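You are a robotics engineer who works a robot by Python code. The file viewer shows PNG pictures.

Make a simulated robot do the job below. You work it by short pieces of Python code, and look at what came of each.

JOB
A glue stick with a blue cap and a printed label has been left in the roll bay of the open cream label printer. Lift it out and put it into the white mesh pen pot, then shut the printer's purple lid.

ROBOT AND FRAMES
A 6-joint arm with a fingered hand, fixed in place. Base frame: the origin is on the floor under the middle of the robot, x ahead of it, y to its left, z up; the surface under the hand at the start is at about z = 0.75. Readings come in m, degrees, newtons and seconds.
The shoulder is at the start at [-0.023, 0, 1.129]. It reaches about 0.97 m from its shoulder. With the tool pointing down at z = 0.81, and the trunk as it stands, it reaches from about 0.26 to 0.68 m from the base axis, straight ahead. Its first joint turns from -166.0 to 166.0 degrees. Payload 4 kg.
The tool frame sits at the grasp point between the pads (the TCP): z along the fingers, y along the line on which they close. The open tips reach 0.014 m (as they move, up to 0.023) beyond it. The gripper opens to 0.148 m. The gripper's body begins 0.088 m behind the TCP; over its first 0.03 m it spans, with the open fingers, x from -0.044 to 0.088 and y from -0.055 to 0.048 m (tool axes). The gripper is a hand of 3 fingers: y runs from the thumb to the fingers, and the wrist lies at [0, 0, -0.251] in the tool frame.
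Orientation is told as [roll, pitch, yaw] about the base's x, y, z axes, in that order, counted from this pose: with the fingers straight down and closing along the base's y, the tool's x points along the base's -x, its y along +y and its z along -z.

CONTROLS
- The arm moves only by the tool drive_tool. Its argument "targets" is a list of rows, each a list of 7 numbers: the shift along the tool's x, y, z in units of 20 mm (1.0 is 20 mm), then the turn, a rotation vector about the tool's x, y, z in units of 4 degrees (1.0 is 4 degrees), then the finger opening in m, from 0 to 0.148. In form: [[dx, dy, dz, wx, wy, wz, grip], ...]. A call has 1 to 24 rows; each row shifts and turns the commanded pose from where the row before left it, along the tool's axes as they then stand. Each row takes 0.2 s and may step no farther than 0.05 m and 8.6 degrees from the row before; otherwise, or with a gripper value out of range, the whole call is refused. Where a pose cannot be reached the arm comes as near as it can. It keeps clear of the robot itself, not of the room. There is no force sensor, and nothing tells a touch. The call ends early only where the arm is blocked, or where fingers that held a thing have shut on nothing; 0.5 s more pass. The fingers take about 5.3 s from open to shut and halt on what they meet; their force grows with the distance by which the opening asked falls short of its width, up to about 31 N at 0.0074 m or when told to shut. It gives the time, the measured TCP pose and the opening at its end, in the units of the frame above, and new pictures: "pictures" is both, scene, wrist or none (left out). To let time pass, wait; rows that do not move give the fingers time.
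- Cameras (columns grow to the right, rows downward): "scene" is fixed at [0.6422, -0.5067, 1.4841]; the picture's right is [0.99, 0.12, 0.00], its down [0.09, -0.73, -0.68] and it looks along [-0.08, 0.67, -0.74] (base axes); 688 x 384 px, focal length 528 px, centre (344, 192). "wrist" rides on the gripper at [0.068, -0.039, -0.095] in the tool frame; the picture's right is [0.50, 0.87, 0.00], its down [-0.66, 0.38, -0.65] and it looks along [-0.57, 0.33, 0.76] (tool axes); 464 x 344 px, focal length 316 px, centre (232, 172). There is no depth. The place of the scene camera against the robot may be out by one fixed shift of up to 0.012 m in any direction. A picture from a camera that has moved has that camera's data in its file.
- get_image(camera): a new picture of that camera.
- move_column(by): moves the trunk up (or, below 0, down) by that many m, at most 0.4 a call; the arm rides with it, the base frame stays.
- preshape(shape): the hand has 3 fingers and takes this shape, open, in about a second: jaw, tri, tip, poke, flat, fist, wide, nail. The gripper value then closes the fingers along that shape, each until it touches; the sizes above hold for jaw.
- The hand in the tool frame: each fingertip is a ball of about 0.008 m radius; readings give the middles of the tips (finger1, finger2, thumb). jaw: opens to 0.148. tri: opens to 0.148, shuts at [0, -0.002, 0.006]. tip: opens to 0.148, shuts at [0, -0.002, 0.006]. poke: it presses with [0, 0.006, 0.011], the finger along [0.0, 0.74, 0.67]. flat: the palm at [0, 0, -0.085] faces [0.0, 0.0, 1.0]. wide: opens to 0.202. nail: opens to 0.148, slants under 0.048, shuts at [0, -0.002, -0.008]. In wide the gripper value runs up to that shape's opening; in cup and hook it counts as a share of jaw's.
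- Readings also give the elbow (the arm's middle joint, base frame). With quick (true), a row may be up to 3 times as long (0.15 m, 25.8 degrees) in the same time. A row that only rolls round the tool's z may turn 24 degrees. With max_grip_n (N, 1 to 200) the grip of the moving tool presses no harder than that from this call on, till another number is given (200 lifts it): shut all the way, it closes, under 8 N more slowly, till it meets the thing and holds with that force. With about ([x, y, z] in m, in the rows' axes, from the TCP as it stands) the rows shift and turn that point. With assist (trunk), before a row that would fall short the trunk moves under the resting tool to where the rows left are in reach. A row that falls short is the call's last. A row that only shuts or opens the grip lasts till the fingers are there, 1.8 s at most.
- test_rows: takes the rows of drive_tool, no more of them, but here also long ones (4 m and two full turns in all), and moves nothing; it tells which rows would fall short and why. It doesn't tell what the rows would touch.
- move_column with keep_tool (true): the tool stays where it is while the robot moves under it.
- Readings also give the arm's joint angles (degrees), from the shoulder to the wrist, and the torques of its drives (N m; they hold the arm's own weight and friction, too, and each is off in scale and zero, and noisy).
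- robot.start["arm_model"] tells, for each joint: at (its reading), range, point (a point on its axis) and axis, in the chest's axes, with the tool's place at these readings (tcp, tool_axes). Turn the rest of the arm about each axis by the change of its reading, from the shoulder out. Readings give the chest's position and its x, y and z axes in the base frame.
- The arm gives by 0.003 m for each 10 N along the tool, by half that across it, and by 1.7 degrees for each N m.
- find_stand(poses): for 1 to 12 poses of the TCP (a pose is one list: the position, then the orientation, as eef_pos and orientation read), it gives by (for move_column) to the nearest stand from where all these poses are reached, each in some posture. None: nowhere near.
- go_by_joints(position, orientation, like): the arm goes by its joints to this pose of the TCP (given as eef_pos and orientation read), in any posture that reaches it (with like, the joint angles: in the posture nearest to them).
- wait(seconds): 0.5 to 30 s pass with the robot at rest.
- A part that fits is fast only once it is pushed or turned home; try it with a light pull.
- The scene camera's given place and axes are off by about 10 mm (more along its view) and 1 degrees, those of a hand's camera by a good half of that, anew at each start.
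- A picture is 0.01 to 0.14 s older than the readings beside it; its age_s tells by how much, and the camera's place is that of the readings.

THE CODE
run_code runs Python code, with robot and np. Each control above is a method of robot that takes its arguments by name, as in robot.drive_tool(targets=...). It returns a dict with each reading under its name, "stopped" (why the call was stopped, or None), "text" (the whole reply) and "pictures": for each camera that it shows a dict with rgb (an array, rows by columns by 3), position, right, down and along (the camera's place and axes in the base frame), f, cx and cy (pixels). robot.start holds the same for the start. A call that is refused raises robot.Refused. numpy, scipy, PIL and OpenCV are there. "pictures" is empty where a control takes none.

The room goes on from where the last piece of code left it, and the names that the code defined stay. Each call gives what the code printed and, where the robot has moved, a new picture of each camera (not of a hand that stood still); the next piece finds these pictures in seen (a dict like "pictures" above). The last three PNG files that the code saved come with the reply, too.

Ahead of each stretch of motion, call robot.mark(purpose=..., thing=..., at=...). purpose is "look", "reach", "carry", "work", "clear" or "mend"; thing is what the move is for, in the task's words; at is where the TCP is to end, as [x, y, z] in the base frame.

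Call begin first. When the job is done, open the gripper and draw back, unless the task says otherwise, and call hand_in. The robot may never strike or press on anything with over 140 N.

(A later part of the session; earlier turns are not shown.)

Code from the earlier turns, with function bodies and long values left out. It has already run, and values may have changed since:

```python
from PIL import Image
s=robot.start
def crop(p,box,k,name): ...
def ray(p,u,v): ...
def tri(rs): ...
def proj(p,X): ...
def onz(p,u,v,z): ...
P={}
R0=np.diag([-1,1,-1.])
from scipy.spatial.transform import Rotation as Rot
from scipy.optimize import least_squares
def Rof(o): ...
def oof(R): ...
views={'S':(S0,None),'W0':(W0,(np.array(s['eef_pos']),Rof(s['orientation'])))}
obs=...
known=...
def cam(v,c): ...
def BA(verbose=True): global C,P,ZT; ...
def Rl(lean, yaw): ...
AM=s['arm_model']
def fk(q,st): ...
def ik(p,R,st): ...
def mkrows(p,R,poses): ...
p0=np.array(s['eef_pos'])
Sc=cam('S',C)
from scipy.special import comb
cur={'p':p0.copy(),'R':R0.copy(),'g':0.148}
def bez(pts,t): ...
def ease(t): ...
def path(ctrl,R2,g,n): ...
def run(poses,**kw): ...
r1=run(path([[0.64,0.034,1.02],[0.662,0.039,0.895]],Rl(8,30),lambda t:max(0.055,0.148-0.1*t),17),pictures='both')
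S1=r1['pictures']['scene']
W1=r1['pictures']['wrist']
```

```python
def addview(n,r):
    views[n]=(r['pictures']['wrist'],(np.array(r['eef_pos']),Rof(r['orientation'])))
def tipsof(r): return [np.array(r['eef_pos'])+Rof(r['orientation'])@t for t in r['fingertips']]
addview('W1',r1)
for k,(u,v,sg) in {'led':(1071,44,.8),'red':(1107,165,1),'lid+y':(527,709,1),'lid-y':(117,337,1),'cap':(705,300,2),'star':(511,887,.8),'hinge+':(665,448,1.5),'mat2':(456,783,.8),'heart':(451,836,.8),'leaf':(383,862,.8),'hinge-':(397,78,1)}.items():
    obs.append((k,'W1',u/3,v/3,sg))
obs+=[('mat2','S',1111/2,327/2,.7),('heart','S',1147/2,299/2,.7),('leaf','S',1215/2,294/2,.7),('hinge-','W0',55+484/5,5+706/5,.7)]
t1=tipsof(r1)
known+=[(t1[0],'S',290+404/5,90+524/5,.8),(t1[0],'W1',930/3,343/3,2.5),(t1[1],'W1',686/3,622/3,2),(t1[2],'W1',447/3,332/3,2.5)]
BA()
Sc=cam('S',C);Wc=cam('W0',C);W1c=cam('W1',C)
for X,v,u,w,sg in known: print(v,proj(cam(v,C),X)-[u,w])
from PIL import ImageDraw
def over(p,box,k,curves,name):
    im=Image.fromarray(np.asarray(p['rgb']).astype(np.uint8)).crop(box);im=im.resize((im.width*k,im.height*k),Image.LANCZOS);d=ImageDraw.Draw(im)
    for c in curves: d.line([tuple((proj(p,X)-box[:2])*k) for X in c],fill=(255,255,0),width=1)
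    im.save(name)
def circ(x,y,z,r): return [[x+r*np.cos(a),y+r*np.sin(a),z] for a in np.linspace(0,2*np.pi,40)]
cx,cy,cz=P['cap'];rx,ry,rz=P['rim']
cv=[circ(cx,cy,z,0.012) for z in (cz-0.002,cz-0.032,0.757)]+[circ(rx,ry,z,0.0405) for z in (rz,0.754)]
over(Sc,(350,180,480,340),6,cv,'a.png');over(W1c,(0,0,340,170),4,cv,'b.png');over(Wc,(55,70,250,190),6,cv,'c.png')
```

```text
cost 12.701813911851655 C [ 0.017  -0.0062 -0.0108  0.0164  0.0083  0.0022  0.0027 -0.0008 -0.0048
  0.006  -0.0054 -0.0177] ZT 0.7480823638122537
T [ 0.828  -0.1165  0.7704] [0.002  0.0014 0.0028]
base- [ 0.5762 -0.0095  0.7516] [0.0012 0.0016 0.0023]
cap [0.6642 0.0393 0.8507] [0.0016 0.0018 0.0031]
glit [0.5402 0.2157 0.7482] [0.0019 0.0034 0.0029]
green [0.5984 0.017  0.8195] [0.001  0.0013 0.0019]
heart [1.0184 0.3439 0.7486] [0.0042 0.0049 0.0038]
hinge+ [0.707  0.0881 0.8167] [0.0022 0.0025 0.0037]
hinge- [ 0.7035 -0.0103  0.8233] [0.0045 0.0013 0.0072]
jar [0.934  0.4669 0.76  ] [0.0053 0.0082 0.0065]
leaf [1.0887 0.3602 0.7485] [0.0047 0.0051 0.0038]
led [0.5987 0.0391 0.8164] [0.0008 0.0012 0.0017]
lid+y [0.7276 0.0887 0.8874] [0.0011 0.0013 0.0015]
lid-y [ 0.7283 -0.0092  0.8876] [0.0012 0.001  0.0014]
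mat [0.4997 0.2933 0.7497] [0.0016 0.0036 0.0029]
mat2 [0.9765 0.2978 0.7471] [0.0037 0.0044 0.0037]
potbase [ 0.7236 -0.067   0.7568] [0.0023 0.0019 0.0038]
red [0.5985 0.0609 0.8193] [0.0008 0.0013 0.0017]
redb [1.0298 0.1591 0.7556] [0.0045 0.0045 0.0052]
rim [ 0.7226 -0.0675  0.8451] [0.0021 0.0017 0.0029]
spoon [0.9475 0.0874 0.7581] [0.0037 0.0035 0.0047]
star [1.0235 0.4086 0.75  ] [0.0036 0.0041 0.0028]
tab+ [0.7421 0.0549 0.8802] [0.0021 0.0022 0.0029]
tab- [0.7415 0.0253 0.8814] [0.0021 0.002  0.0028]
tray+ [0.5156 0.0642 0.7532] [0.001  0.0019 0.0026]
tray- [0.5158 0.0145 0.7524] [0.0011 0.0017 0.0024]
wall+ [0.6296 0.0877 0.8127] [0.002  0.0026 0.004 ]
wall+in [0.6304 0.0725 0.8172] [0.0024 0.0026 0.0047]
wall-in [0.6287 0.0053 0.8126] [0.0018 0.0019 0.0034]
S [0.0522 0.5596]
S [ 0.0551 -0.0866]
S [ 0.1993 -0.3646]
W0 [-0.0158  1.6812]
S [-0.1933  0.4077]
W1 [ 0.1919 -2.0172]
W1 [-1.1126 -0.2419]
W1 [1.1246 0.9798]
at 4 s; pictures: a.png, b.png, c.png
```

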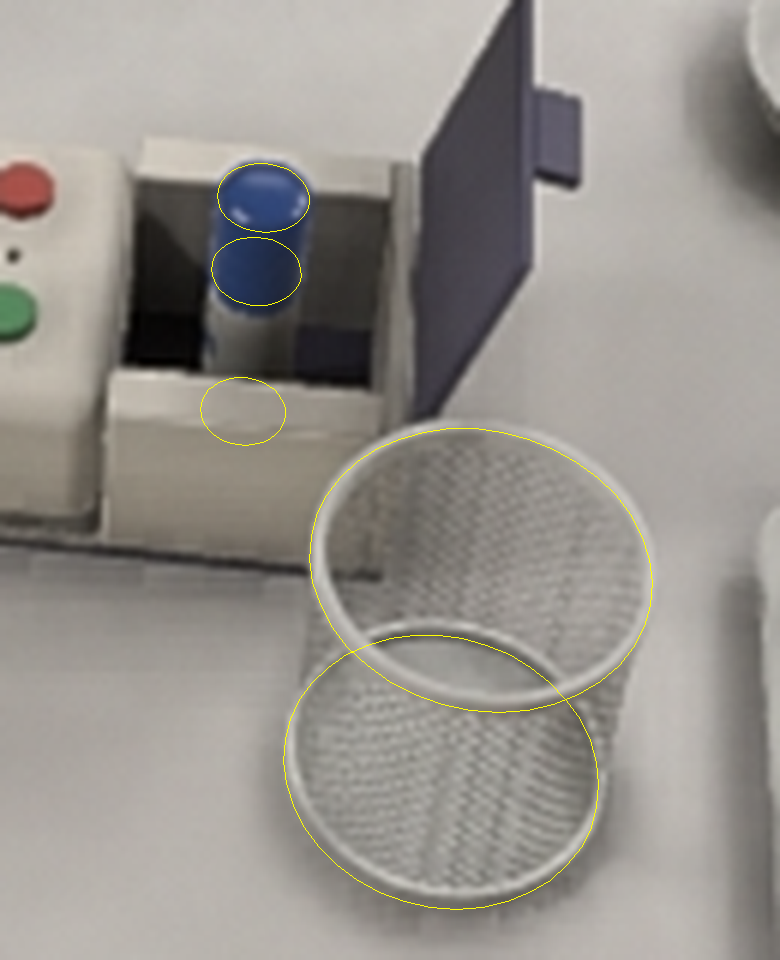

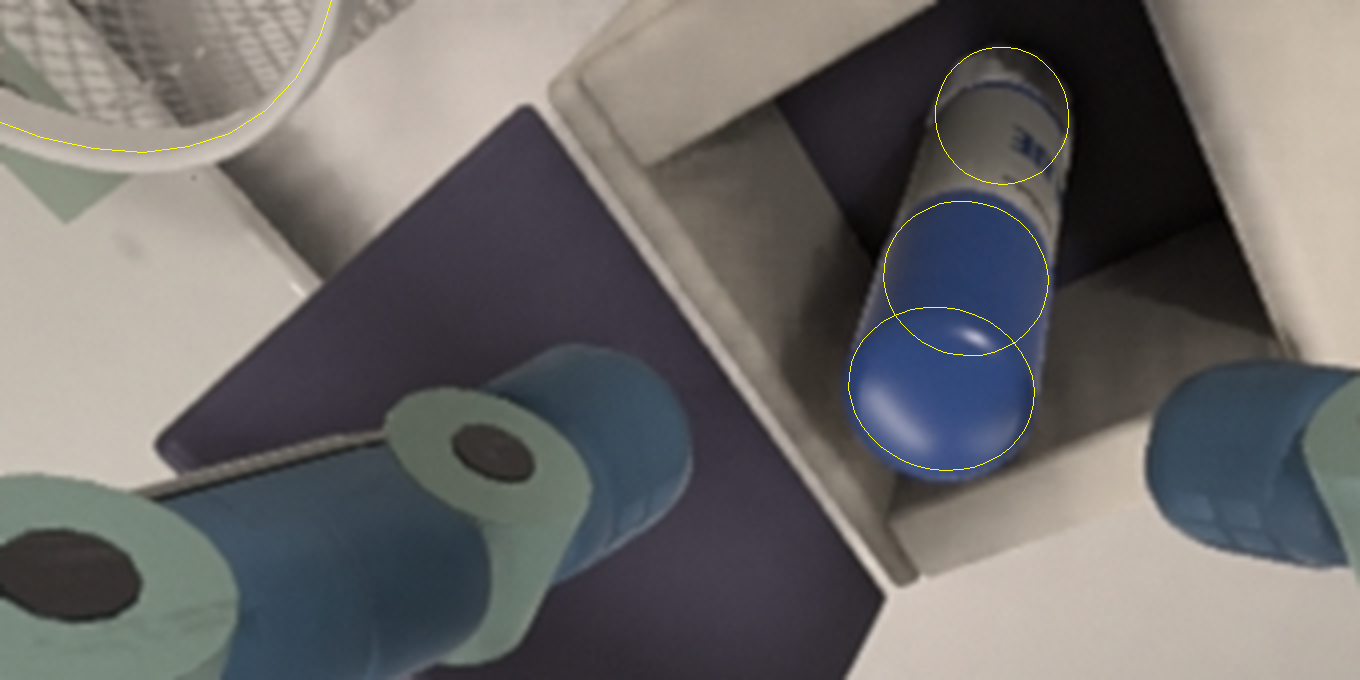

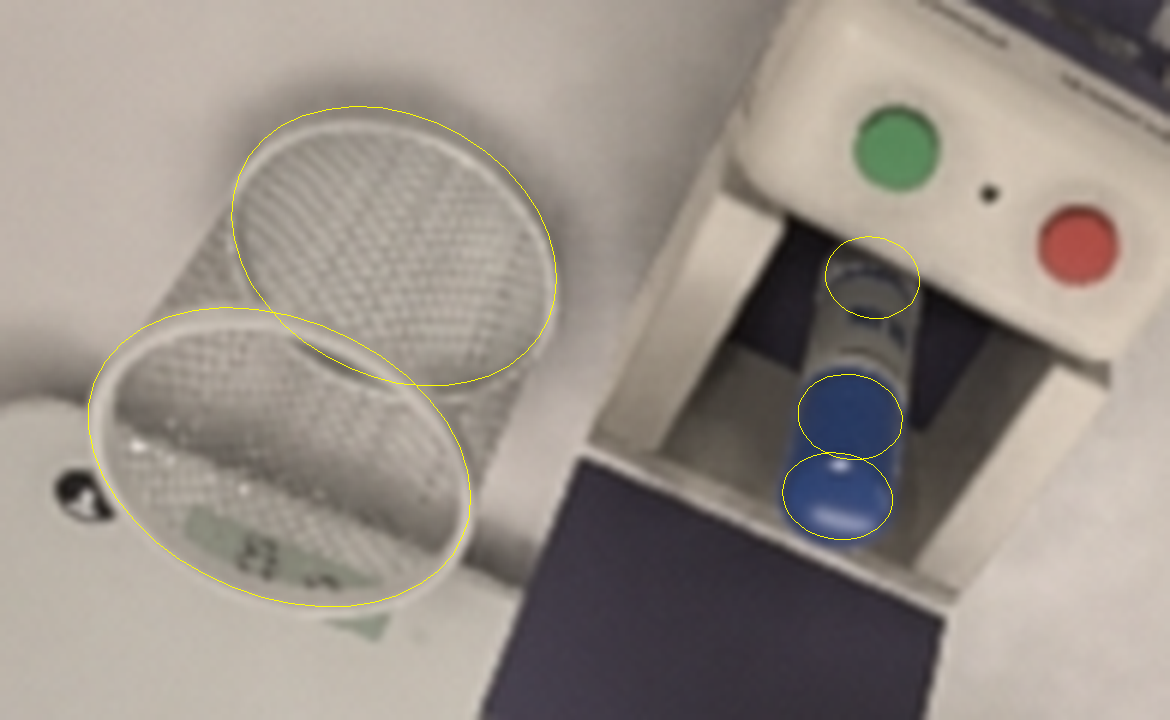

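```python
robot.mark(purpose='reach',thing='glue stick',at=[0.6645,0.0388,0.8445])
ps=path([[0.6645,0.0388,0.875],[0.6645,0.0388,0.8445]],Rl(8,30),lambda t:0.055-0.011*t,5)
ps+=[(ps[-1][0],ps[-1][1],0.044),(ps[-1][0],ps[-1][1],0.0)]
r2=run(ps,max_grip_n=10,pictures='both')
crop(r2['pictures']['scene'],(310,130,490,330),5,'a.png');crop(r2['pictures']['wrist'],(0,0,464,344),3,'b.png')
```

```text
time: 6.8
eef_pos: [0.6636, 0.0402, 0.8458]
orientation: [-3.9, -7.2, 30.3]
grip_width: 0.022
shape: jaw
fingertips: [[0.0159, 0.0092, 0.006], [-0.015, 0.0079, 0.0047], [0.0, -0.0183, 0.0052]]
joint angles: [-3.5, 55.4, 0.0, 63.2, -1.0, 46.0, -115.9]
joint torques: [0.64, -25.7, -0.34, -7.25, -0.37, -0.17, -0.03]
elbow: [0.3241, 0.0196, 1.2643]
joints allow a turn about the tool's z of: [280.0, -50.0]
trunk travel left (down, up): [-0.278, 0.039]
chest position: [-0.0542, 0.0003, 1.1331]
chest axes: [[0.9917, 0.0, -0.1288], [0.0, 1.0, 0.0], [0.1288, 0.0, 0.9917]]
cmd [0.6645 0.0388 0.8445] [-4.0196 -6.9225 30.2432]
at 7 s; pictures: scene, wrist, a.png, b.png
```

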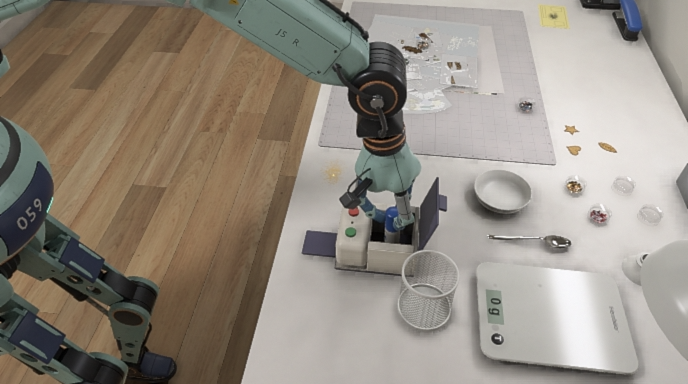

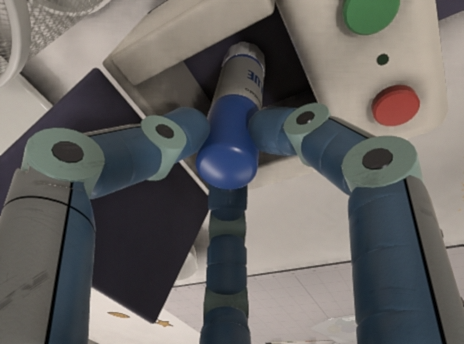

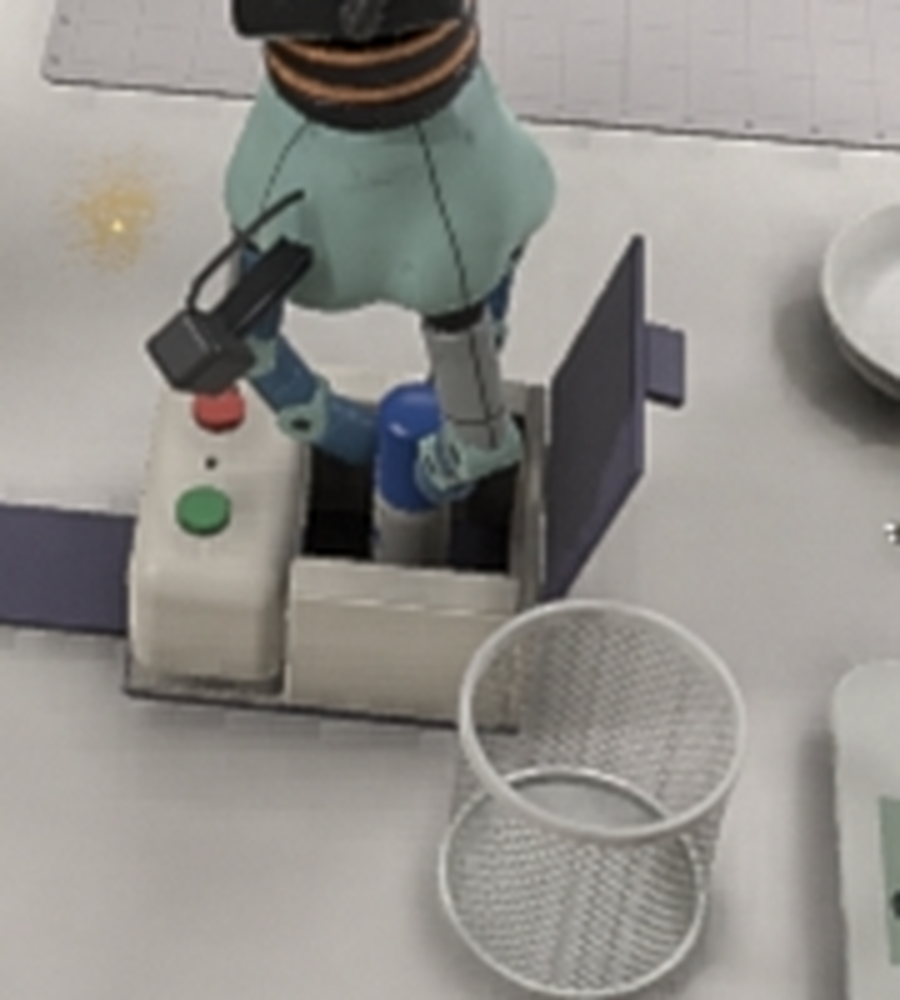

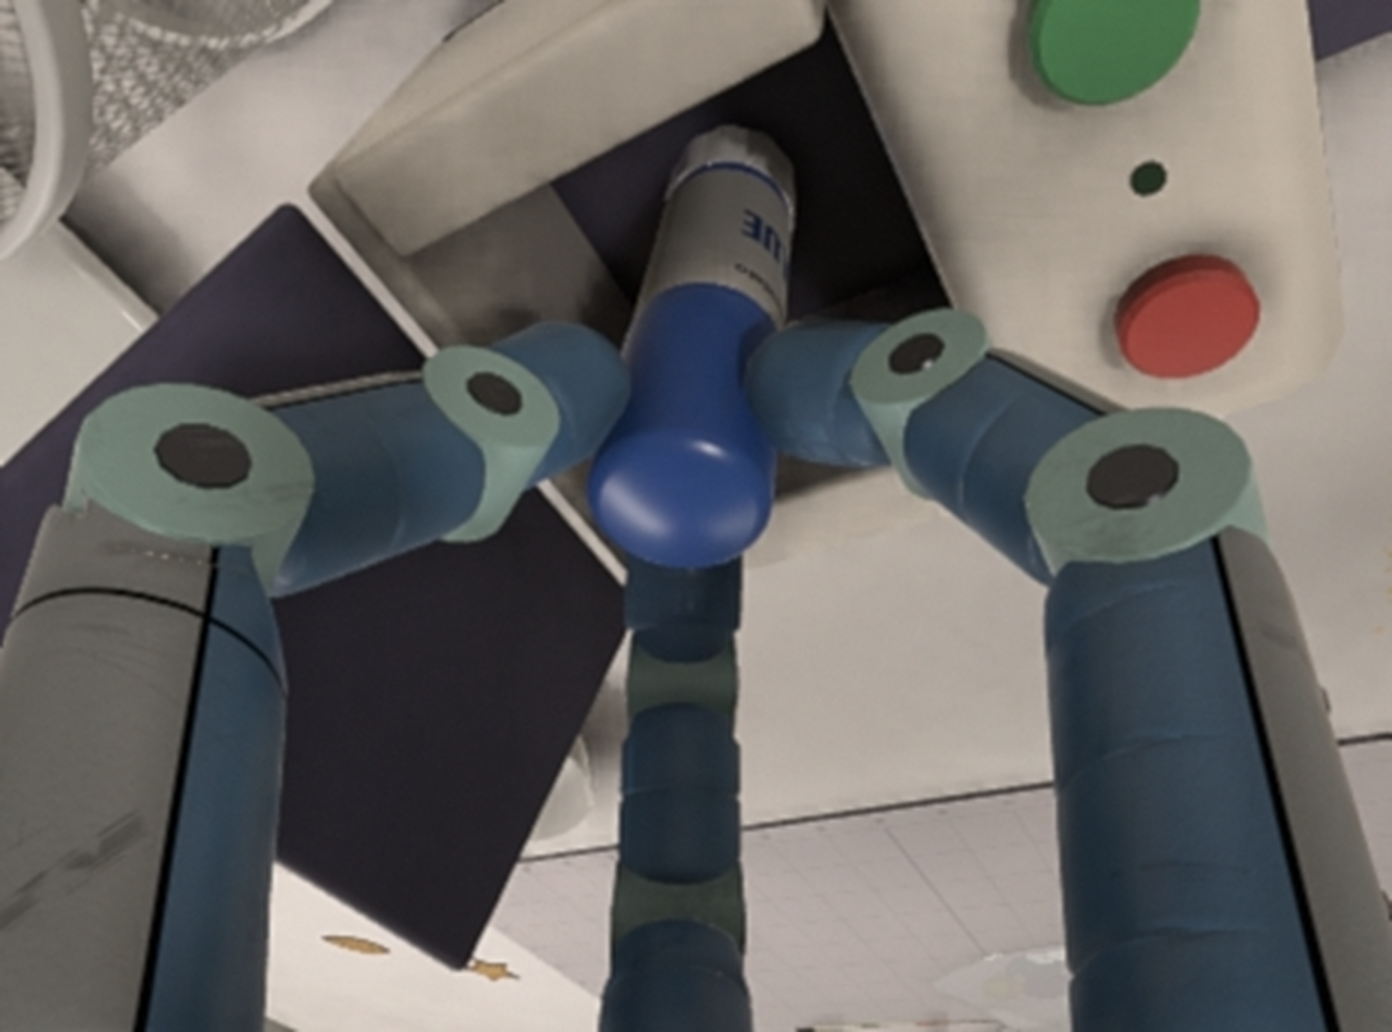

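```python
robot.mark(purpose='carry',thing='glue stick',at=[0.7235,-0.0665,0.852])
def resample(pts,n):
    pts=np.array(pts);d=np.r_[0,np.cumsum(np.linalg.norm(np.diff(pts,axis=0),axis=1))]
    return [np.array([np.interp(ease(i/n)*d[-1],d,pts[:,k]) for k in range(3)]) for i in range(1,n+1)]
pts=[cur['p']]+[bez([[0.6645,0.0388,0.915],[0.6645,0.0388,0.985],[0.675,-0.05,0.975],[0.7235,-0.0665,0.96]],t) for t in np.linspace(0,1,40)]
ps=[(p,Rl(8,30),0.0) for p in resample(pts,16)]
r3=run(ps,pictures='both')
crop(r3['pictures']['scene'],(330,130,510,340),5,'a.png');crop(r3['pictures']['wrist'],(0,0,464,344),3,'b.png')
```

```text
time: 10.4
eef_pos: [0.7214, -0.0652, 0.9604]
orientation: [-4.1, -6.8, 30.2]
grip_width: 0.0226
shape: jaw
fingertips: [[0.0159, 0.0092, 0.006], [-0.015, 0.0079, 0.0047], [0.0, -0.0183, 0.0052]]
joint angles: [5.4, 63.2, 0.0, 27.3, 1.3, 74.2, -125.5]
joint torques: [0.76, -27.3, -0.54, -7.67, -0.33, -0.29, -0.04]
elbow: [0.3416, -0.0323, 1.217]
joints allow a turn about the tool's z of: [290.0, -40.0]
trunk travel left (down, up): [-0.278, 0.039]
chest position: [-0.0541, 0.0002, 1.1332]
chest axes: [[0.9917, 0.0, -0.1288], [0.0, 1.0, 0.0001], [0.1288, -0.0001, 0.9917]]
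cmd [ 0.7235 -0.0665  0.96  ] [-4.0196 -6.9225 30.2432]
at 10 s; pictures: scene, wrist, a.png, b.png
```

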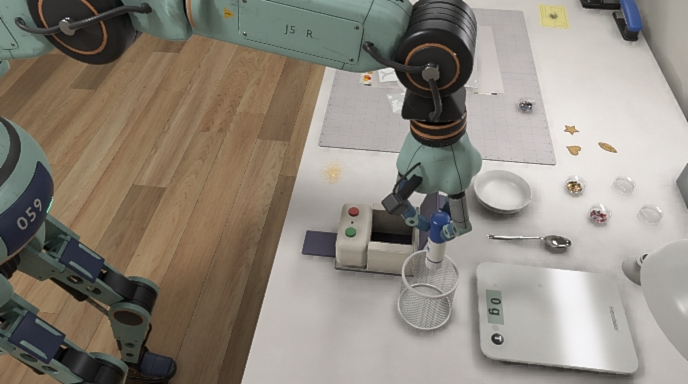

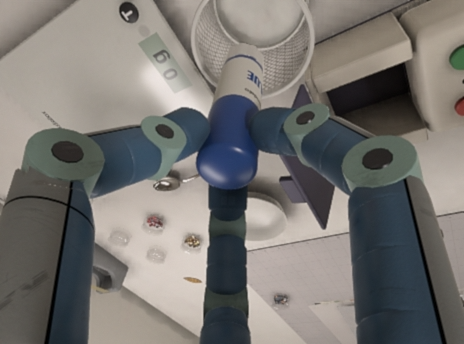

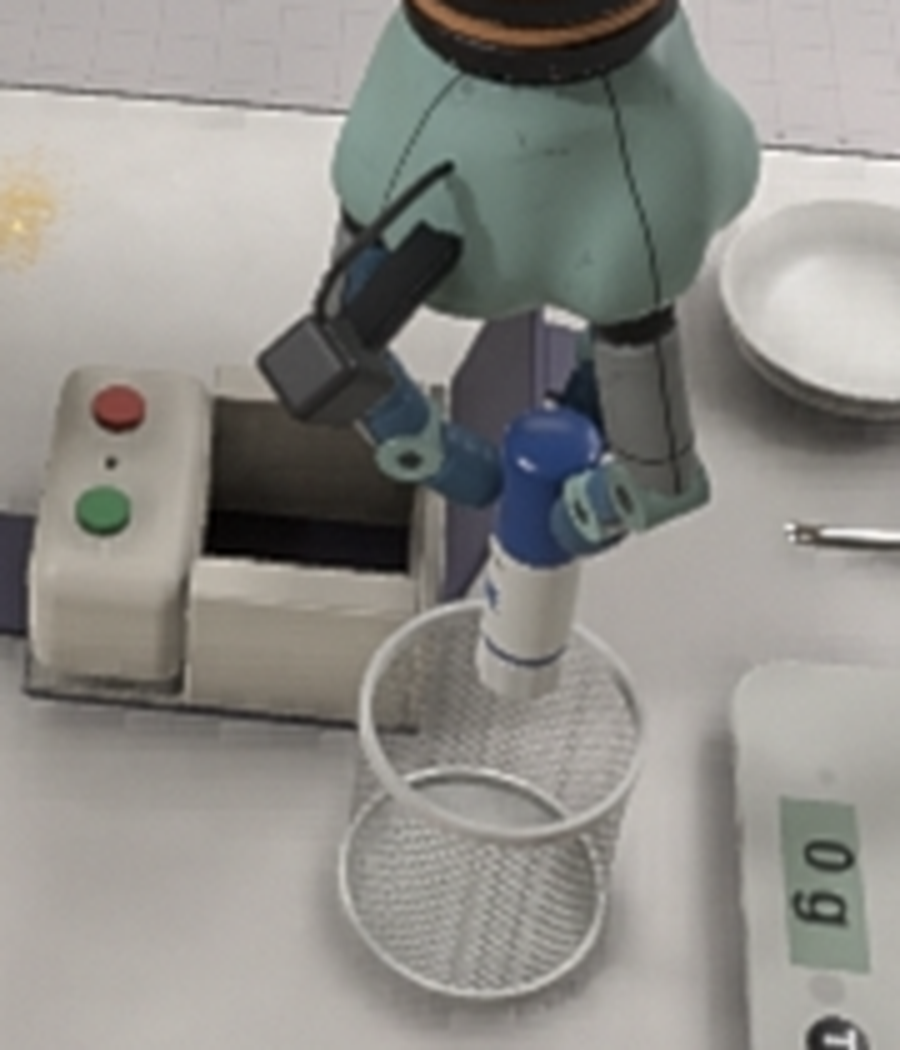

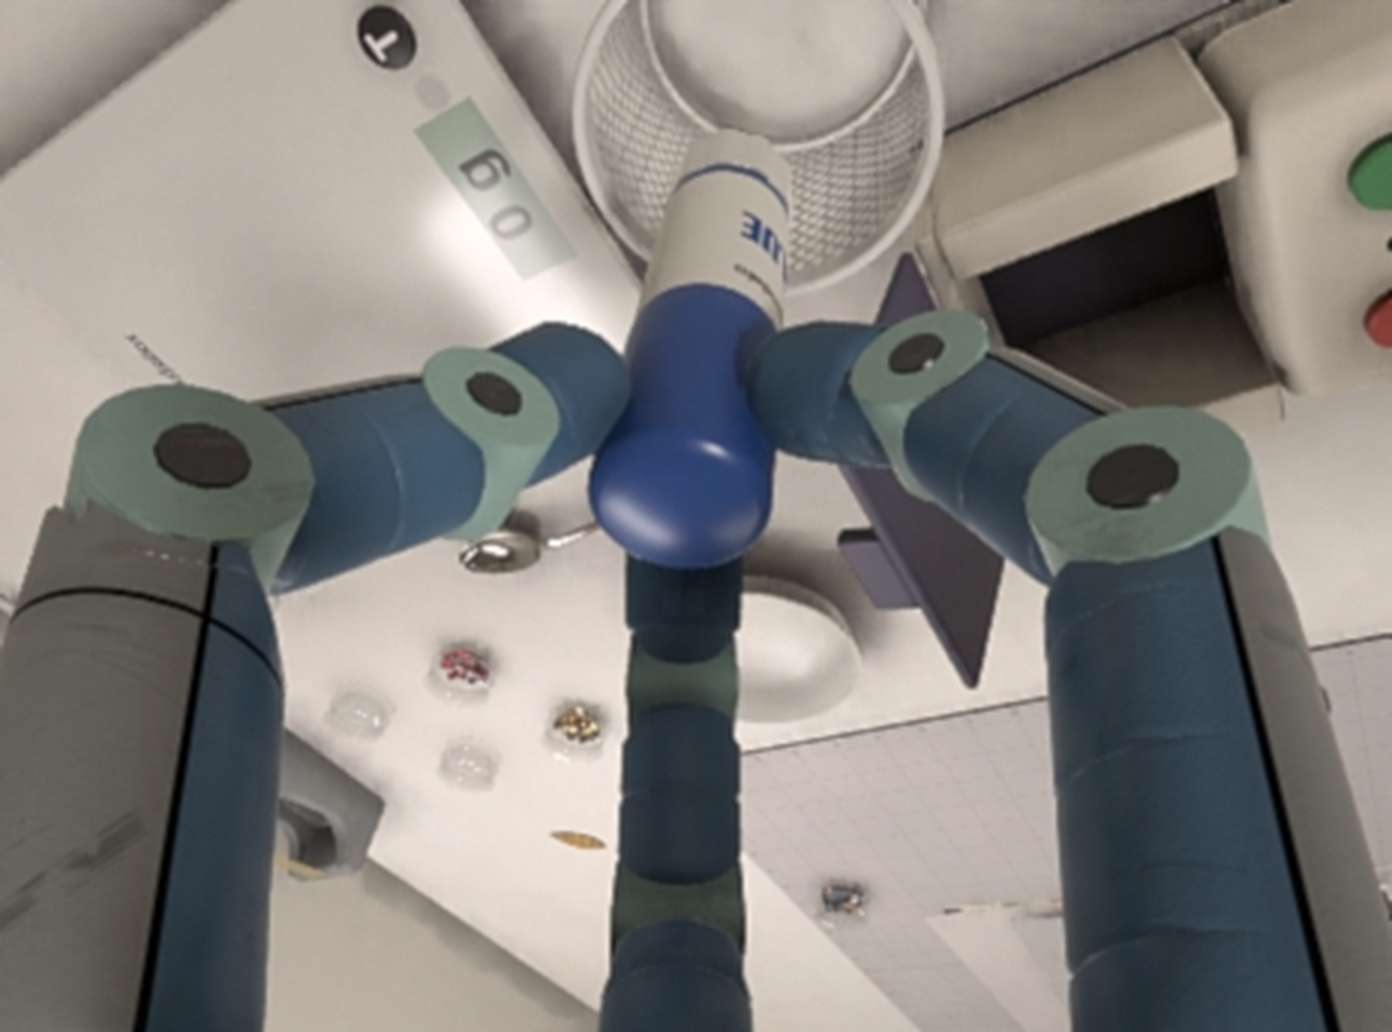

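```python
addview('W2',r2);addview('W3',r3)
for k,(u,v,sg) in {'led':(1148,178,.8),'red':(1189,321,1),'lid+y':(462,970,1.2),'star':(492,970,.8),'hinge-':(290,203,1)}.items(): obs.append((k,'W2',u/3,v/3,sg))
for k,(u,v,sg) in {'T':(387,38,.8),'lid+y':(973,688,1),'leaf':(578,840,.8),'jar':(843,897,1.3),'redb':(464,666,1.3),'spoon':(500,552,1.3),'hinge-':(907,252,1),'tab+':(876,608,1),'tab-':(839,543,1)}.items(): obs.append((k,'W3',u/3,v/3,sg))
sc=lambda X,Y:(330+X/5,130+Y/5)
obs+=[('f1j3','S',*sc(408,459),.5),('f1j3','W3',916/3,354/3,1),('thj3','S',*sc(580,506),.5),('thj3','W3',494/3,393/3,1),('thj2','S',*sc(619,495),.5),('thj2','W3',203/3,455/3,1)]
obs+=[('rw-','W1',412/3,66/3,1),('rw-','W2',309/3,188/3,1),('fl-','W1',580/3,75/3,1)]
BA()
Sc=cam('S',C);W3c=cam('W3',C)
# rim centre line points
rimpts={'S':[sc(*a) for a in [(366,715),(400,630),(480,604),(570,625),(637,700),(620,795),(515,835),(410,798)]],
'W3':[(u/3,v/3) for u,v in [(612,10),(580,110),(600,200),(640,255),(820,280),(900,222),(937,120),(915,22)]],
'W1':[(u/3,v/3) for u,v in [(10,92),(100,113),(180,95),(235,35)]],'W2':[(u/3,v/3) for u,v in [(25,20),(47,110),(35,190),(5,240)]]}
basepts={'S':[sc(*a) for a in [(343,870),(385,793),(460,770),(545,798),(604,890),(570,963),(485,994),(390,962)]],'W3':[(u/3,v/3) for u,v in [(645,15),(665,85),(700,122),(810,145),(880,112),(912,55)]]}
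def fitc(pts,x0):
    def f(x): return [np.linalg.norm(onz(cam(v,C),*uv,x[2])[:2]-x[:2])-x[3] for v in pts for uv in pts[v]]
    o=least_squares(f,x0);return o.x,np.std(o.fun)
print('rim',fitc(rimpts,[.72,-.066,.847,.039]));print('base',fitc(basepts,[.72,-.066,.755,.039]))
print('tips',tipsof(r3))
crop(W3c,(180,0,330,110),7,'a.png')
```

```text
cost 18.681267325927717 C [ 0.0189 -0.0077 -0.0116  0.0181  0.0105  0.0037  0.0025 -0.0007 -0.0055
  0.0069 -0.0032 -0.0192] ZT 0.7477354743268265
T [ 0.8282 -0.1156  0.7693] [0.0015 0.0012 0.0025]
base- [ 0.5757 -0.0095  0.7514] [0.001  0.0012 0.002 ]
cap [0.6642 0.0397 0.8503] [0.0015 0.0017 0.003 ]
f1j3 [ 0.6866 -0.0754  0.9642] [0.001  0.0032 0.0047]
glit [0.5393 0.2161 0.7478] [0.0018 0.0028 0.0024]
green [0.5981 0.0171 0.8191] [0.0009 0.0011 0.0017]
heart [1.0176 0.3443 0.7482] [0.0033 0.0042 0.0032]
hinge+ [0.7068 0.0884 0.8164] [0.0022 0.0025 0.0037]
hinge- [ 0.708  -0.0096  0.8161] [0.001  0.0009 0.0016]
jar [0.9328 0.4687 0.7584] [0.0041 0.0074 0.0051]
leaf [1.0878 0.3603 0.7486] [0.0036 0.0044 0.0032]
led [0.5983 0.0392 0.8157] [0.0006 0.001  0.0015]
lid+y [0.7272 0.0889 0.8877] [0.0008 0.001  0.0011]
lid-y [ 0.7284 -0.0091  0.8877] [0.001  0.0009 0.0013]
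mat [0.4985 0.2937 0.7494] [0.0012 0.0027 0.0025]
mat2 [0.9756 0.2979 0.7468] [0.003  0.0038 0.0033]
potbase [ 0.7233 -0.0669  0.7563] [0.002  0.0018 0.0035]
red [0.598  0.061  0.8188] [0.0006 0.0011 0.0015]
redb [1.0295 0.1601 0.754 ] [0.004  0.0039 0.0044]
rim [ 0.7226 -0.0674  0.8445] [0.0018 0.0016 0.0027]
rw- [ 0.7046 -0.0098  0.8147] [0.0029 0.001  0.0041]
spoon [0.947  0.0884 0.7573] [0.0033 0.0031 0.0041]
star [1.0224 0.4094 0.7496] [0.0026 0.0033 0.0022]
tab+ [0.7429 0.0556 0.8797] [0.0013 0.002  0.0022]
tab- [0.7415 0.0259 0.8817] [0.0012 0.0018 0.0022]
thj2 [ 0.7329 -0.1148  1.0034] [0.0012 0.0008 0.0013]
thj3 [ 0.7277 -0.0961  0.9752] [0.0013 0.0011 0.0019]
tray+ [0.5149 0.0642 0.7531] [0.0009 0.0014 0.0024]
tray- [0.5152 0.0144 0.7522] [0.0009 0.0012 0.0022]
wall+ [0.6291 0.0879 0.8123] [0.002  0.0025 0.0039]
wall+in [0.63   0.0728 0.8168] [0.0024 0.0025 0.0047]
wall-in [0.6284 0.0054 0.8122] [0.0017 0.0018 0.0033]
rim (array([ 0.723 , -0.0669,  0.8467,  0.0395]), np.float64(0.0006203753919085027))
base (array([ 0.7237, -0.0645,  0.7555,  0.0402]), np.float64(0.0005930206276580513))
tips [array([ 0.704 , -0.0652,  0.9519]), array([ 0.731 , -0.0509,  0.957 ]), array([ 0.7312, -0.0811,  0.9565])]
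at 10 s; pictures: a.png
```

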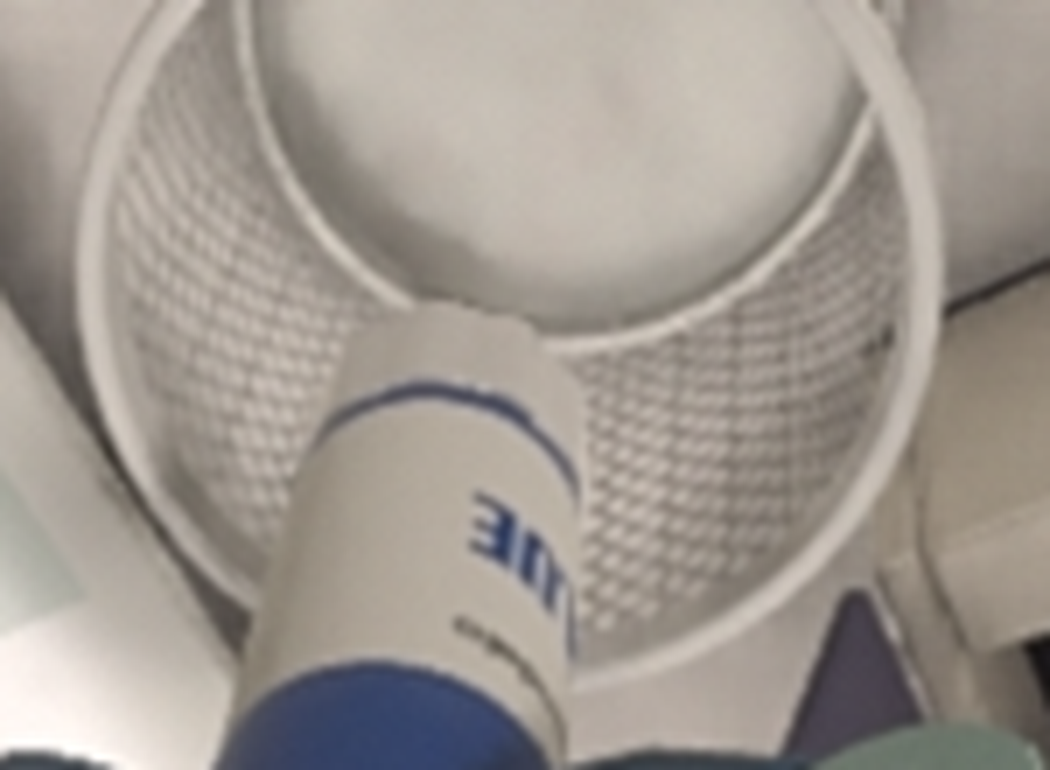

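```python
robot.mark(purpose='carry',thing='glue stick',at=[0.730,-0.0678,0.8525])
ps=path([[0.729,-0.0678,0.91],[0.730,-0.0678,0.8525]],Rl(8,30),0.0,10)
t=robot.test_rows(targets=mkrows(cur['p'],cur['R'],ps))['text'];print(t)
if 'every row' in t:
    r4=run(ps,pictures='both')
    crop(r4['pictures']['scene'],(360,200,490,340),7,'a.png');crop(r4['pictures']['wrist'],(0,0,464,344),3,'b.png')
```

```text
every row is in reach
fingertips at the last pose, as now bent (base frame): [[0.711, -0.067, 0.844], [0.738, -0.052, 0.849], [0.738, -0.082, 0.849]]
time: 12.7
eef_pos: [0.729, -0.0664, 0.8518]
orientation: [-4.1, -6.8, 30.4]
grip_width: 0.0226
shape: jaw
fingertips: [[0.0159, 0.0092, 0.006], [-0.0152, 0.0084, 0.0053], [0.0, -0.0183, 0.0052]]
joint angles: [5.2, 73.4, 0.0, 23.8, 1.3, 67.4, -125.6]
joint torques: [0.7, -28.49, -0.34, -8.68, -0.34, -0.06, -0.05]
elbow: [0.35, -0.0343, 1.1521]
joints allow a turn about the tool's z of: [290.0, -40.0]
trunk travel left (down, up): [-0.278, 0.039]
chest position: [-0.0542, 0.0003, 1.1331]
chest axes: [[0.9917, 0.0, -0.1288], [0.0, 1.0, 0.0], [0.1288, 0.0, 0.9917]]
cmd [ 0.73   -0.0678  0.8525] [-4.0196 -6.9225 30.2432]
at 13 s; pictures: scene, wrist, a.png, b.png
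```

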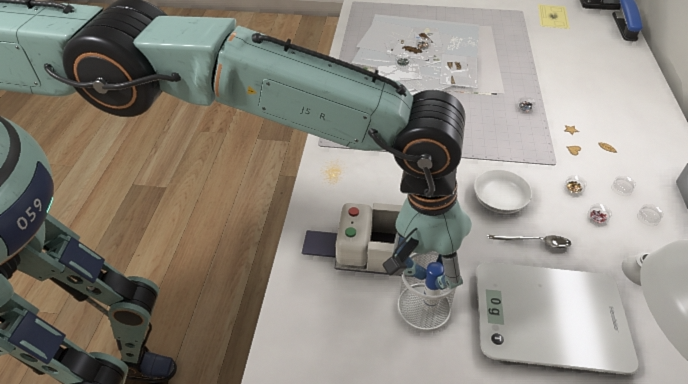

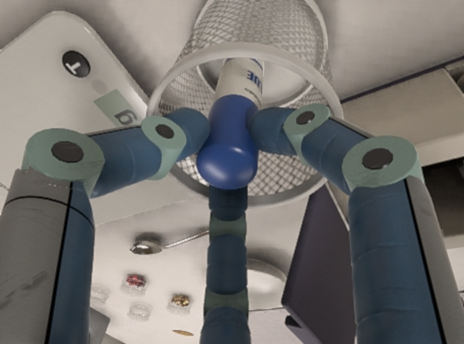

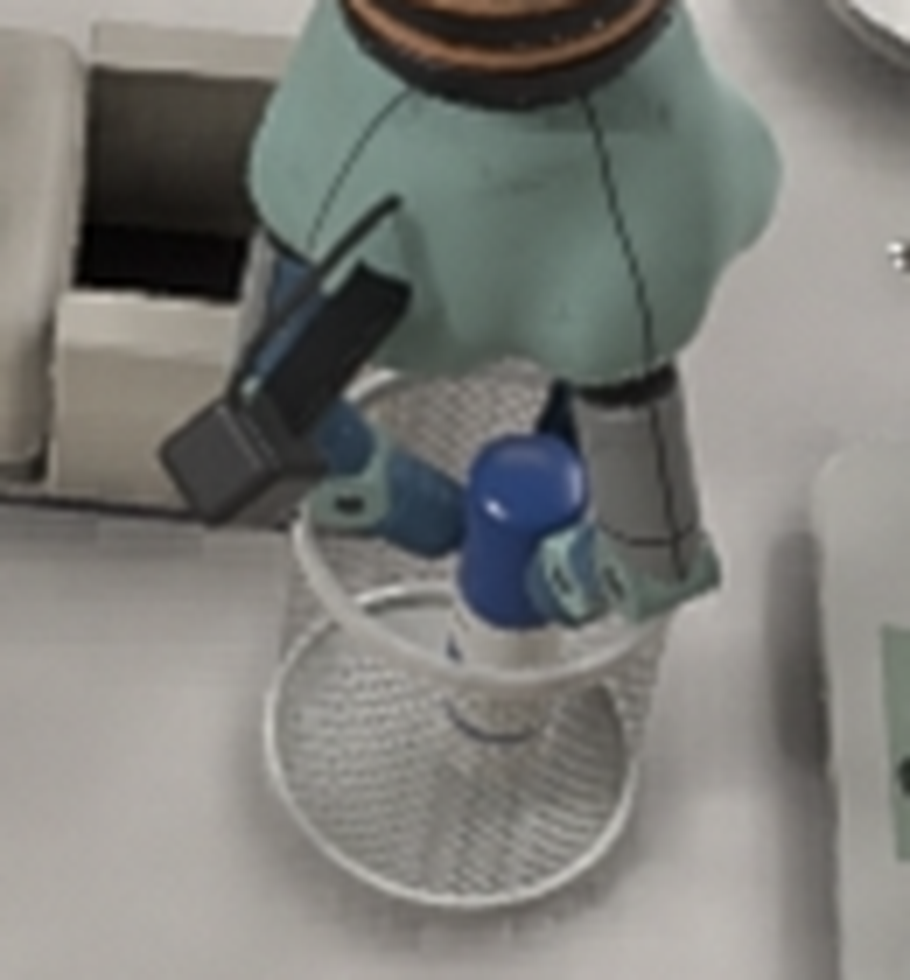

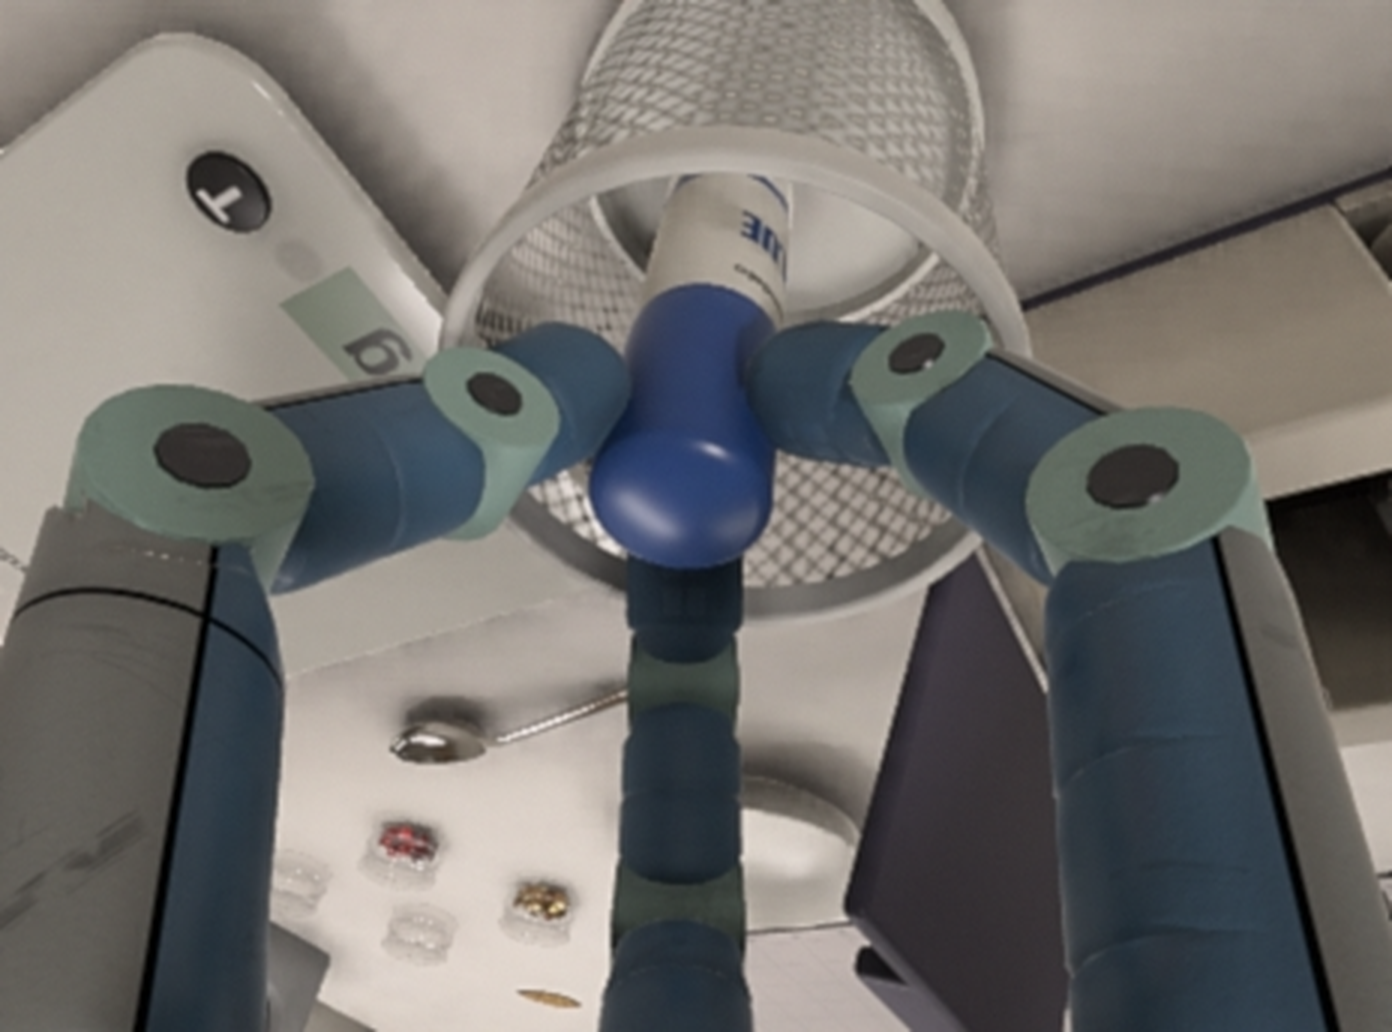

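```python
def onthumbplane(v,uv,off):
    o,d=ray(cam(v,C),uv[0]/3,uv[1]/3);p,R=views[v][1];o=R.T@(o-p);d=R.T@d;X=o+d*(off-o[0])/d[0];return np.array([-X[1],X[2]])
for n in('thj3','thj2'): print(n,views['W3'][1][1].T@(P[n]-views['W3'][1][0]))
J={0.022:(onthumbplane('W3',(203,455),.0095),onthumbplane('W3',(494,393),.009)),0.055:(onthumbplane('W1',(52,431),.0095),onthumbplane('W1',(370,340),.009))}
def f2plane(uv,off):
    o,d=ray(Sc,140+uv[0]/5,uv[1]/5);o=R0.T@(o-p0);d=R0.T@d;e=np.array([-.866,.5,0]);n=np.array([-.5,-.866,0]);X=o+d*(off-o@n)/(d@n);return np.array([X@e,X[2]])
J[0.148]=(f2plane((870,318),.0095),f2plane((917,417),.009));print(J,f2plane((755,185),0))
E=[np.array([.866,.5,0]),np.array([-.866,.5,0]),np.array([0,-1.,0])]
def fingers(p,R,g):
    ks=sorted(J);j=[np.array([np.interp(g,ks,[J[k][a][b] for k in ks]) for b in(0,1)]) for a in(0,1)]
    ch=[np.array([.036,-.088]),j[0],j[1],np.array([g/2+.008,.0055])]
    rz=np.concatenate([np.linspace(ch[i],ch[i+1],8) for i in range(3)])
    return [np.array([p+R@(e*r+np.array([0,0,z])) for r,z in rz]) for e in E]
H=np.array([0.7085,0.04,0.817])
def dbox(X,lo,hi): return np.linalg.norm(np.maximum(0,np.maximum(np.array(lo)-X,X-np.array(hi))),axis=1).min()
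def lidco(X,a):
    a=np.radians(a);u=np.array([-np.cos(a),0,np.sin(a)]);n=np.array([np.sin(a),0,np.cos(a)]);D=X-H;return np.c_[D@u,D[:,1],D@n]
def clear(p,R,g,a):
    out=[]
    for X in fingers(p,R,g):
        L=lidco(X,a)
        out.append([dbox(L,[0,-.049,-.002],[.075,.049,.002]),dbox(L,[.068,-.015,0],[.074,.015,.016]),np.hypot(np.hypot(X[:,0]-.723,X[:,1]+.067)-.0395,X[:,2]-.8467).min()-.002,dbox(X,[.577,-.01,.75],[.63,.089,.82])])
    return ((np.array(out)-.0085)*1000).round().astype(int).tolist()
print(lidco(np.array([P[k] for k in('lid+y','lid-y','tab+','tab-','hinge-')]),106))
GL=0.105
def tip2(g): return E[1]*(g/2+.008)+np.array([0,0,.0055])
Ra=Rl(8,30);T0=cur['p']+Ra@tip2(0.029);T1=np.array([0.747,0.007,0.877])
plan=[(cur['p'],Ra,0.029),(cur['p'],Ra,0.029)]
n=18
for i in range(1,n+1):
    t=ease(i/n);g=float(np.clip(0.029+(i-2)*0.0052,0.029,GL));w=ease(np.clip((i-3)/(n-3),0,1));R=Rl(8-3*w,30-60*w)
    T=bez([T0,T0+[0,0.005,0.085],[0.748,0.0,0.935],T1],t);plan.append((T-R@tip2(g),R,g))
for p,R,g in plan: print(p,round(g,3),clear(p,R,g,106))
print(robot.test_rows(targets=mkrows(cur['p'],cur['R'],plan))['text'])
```

```text
thj3 [ 0.0083 -0.0309 -0.0137]
thj2 [ 0.0098 -0.0518 -0.0408]
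{0.022: (array([ 0.0518, -0.0405]), array([ 0.0311, -0.0144])), 0.055: (array([ 0.06  , -0.0448]), array([ 0.0434, -0.0162])), 0.148: (array([ 0.0666, -0.0477]), array([ 0.0776, -0.0163]))} [ 0.0441 -0.0828]
[[ 0.0731  0.0489 -0.0015]
 [ 0.0734 -0.0491 -0.0004]
 [ 0.0698  0.0156  0.0158]
 [ 0.0713 -0.0141  0.0139]
 [-0.001  -0.0496 -0.0002]]
[ 0.73   -0.0678  0.8525] 0.029 [[51, 92, 8, 87], [16, 40, 2, 113], [73, 108, 1, 130]]
[ 0.73   -0.0678  0.8525] 0.029 [[51, 92, 8, 87], [16, 40, 2, 113], [73, 108, 1, 130]]
[ 0.73   -0.0674  0.8582] 0.029 [[50, 90, 11, 90], [17, 42, 4, 115], [72, 106, 4, 132]]
[ 0.7301 -0.0666  0.8663] 0.029 [[50, 88, 16, 94], [19, 45, 9, 117], [71, 104, 10, 133]]
[ 0.7289 -0.0674  0.8757] 0.034 [[52, 88, 19, 97], [22, 49, 17, 120], [73, 106, 17, 138]]
[ 0.7271 -0.0671  0.8857] 0.039 [[53, 87, 24, 98], [24, 54, 26, 124], [75, 108, 26, 142]]
[ 0.7249 -0.0655  0.8953] 0.045 [[53, 85, 30, 99], [25, 56, 35, 129], [76, 109, 35, 146]]
[ 0.7223 -0.0626  0.9038] 0.05 [[53, 83, 37, 99], [24, 55, 44, 133], [76, 110, 44, 148]]
[ 0.7193 -0.0584  0.9107] 0.055 [[52, 80, 44, 98], [24, 53, 51, 137], [76, 110, 51, 148]]
[ 0.7159 -0.0529  0.9155] 0.06 [[51, 76, 49, 96], [25, 51, 57, 140], [75, 109, 56, 146]]
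[ 0.7123 -0.0465  0.918 ] 0.065 [[51, 72, 54, 93], [25, 48, 60, 142], [73, 107, 59, 141]]
[ 0.7086 -0.0393  0.9182] 0.071 [[52, 67, 58, 89], [24, 44, 62, 142], [70, 103, 59, 135]]
[ 0.7049 -0.0317  0.9161] 0.076 [[54, 63, 63, 85], [22, 38, 61, 142], [67, 99, 55, 126]]
[ 0.7012 -0.024   0.912 ] 0.081 [[56, 61, 67, 81], [19, 33, 59, 139], [64, 96, 50, 116]]
[ 0.6976 -0.0167  0.9065] 0.086 [[57, 60, 73, 75], [15, 26, 56, 137], [63, 93, 43, 104]]
[ 0.6942 -0.0099  0.8999] 0.091 [[58, 60, 78, 68], [11, 20, 52, 133], [62, 91, 36, 93]]
[ 0.6911 -0.004   0.8931] 0.097 [[57, 62, 84, 61], [8, 15, 48, 129], [63, 91, 31, 81]]
[0.6881 0.0009 0.8865] 0.102 [[57, 63, 90, 55], [7, 11, 44, 126], [64, 92, 28, 71]]
[0.6863 0.0046 0.881 ] 0.105 [[56, 64, 94, 50], [7, 10, 40, 123], [65, 93, 28, 63]]
[0.6863 0.007  0.8772] 0.105 [[54, 63, 95, 47], [7, 10, 38, 122], [64, 92, 27, 58]]
every row is in reach
fingertips at the last pose, as now bent (base frame): [[0.676, 0.024, 0.871], [0.703, 0.008, 0.874], [0.676, -0.008, 0.872]]
at 13 s; pictures: scene, wrist
```

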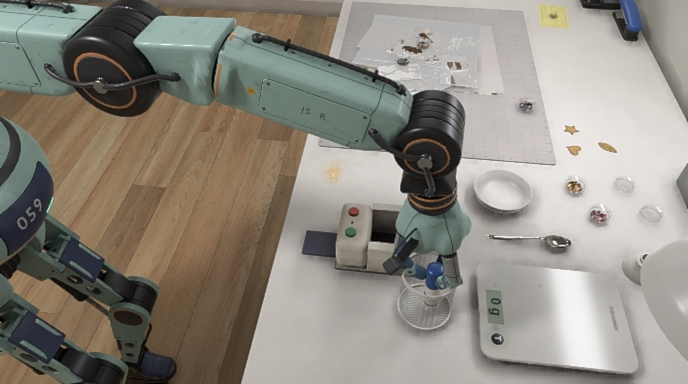

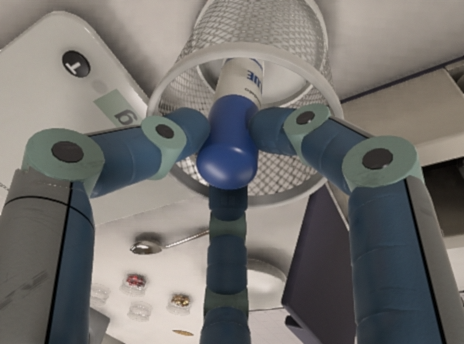

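```python
robot.mark(purpose='clear',thing='glue stick',at=[0.730,-0.0678,0.8525])
r5=run(plan[:2],pictures='both')
crop(r5['pictures']['scene'],(360,200,490,340),7,'a.png');crop(r5['pictures']['wrist'],(0,0,464,344),3,'b.png')
```

```text
time: 13.9
eef_pos: [0.7291, -0.0665, 0.8523]
orientation: [-4.2, -6.9, 30.3]
grip_width: 0.0289
shape: jaw
fingertips: [[0.0185, 0.0105, 0.0061], [-0.0194, 0.0112, 0.0059], [-0.0003, -0.0218, 0.0059]]
joint angles: [5.2, 73.4, 0.0, 23.8, 1.3, 67.4, -125.6]
joint torques: [1.01, -27.71, -0.24, -8.04, -0.39, -0.22, -0.07]
elbow: [0.3517, -0.0358, 1.151]
joints allow a turn about the tool's z of: [290.0, -40.0]
trunk travel left (down, up): [-0.278, 0.039]
chest position: [-0.0543, 0.0003, 1.1331]
chest axes: [[0.9917, 0.0, -0.1287], [0.0, 1.0, 0.0], [0.1287, 0.0, 0.9917]]
cmd [ 0.73   -0.0678  0.8525] [-4.0196 -6.9225 30.2432]
at 14 s; pictures: scene, wrist, a.png, b.png
```

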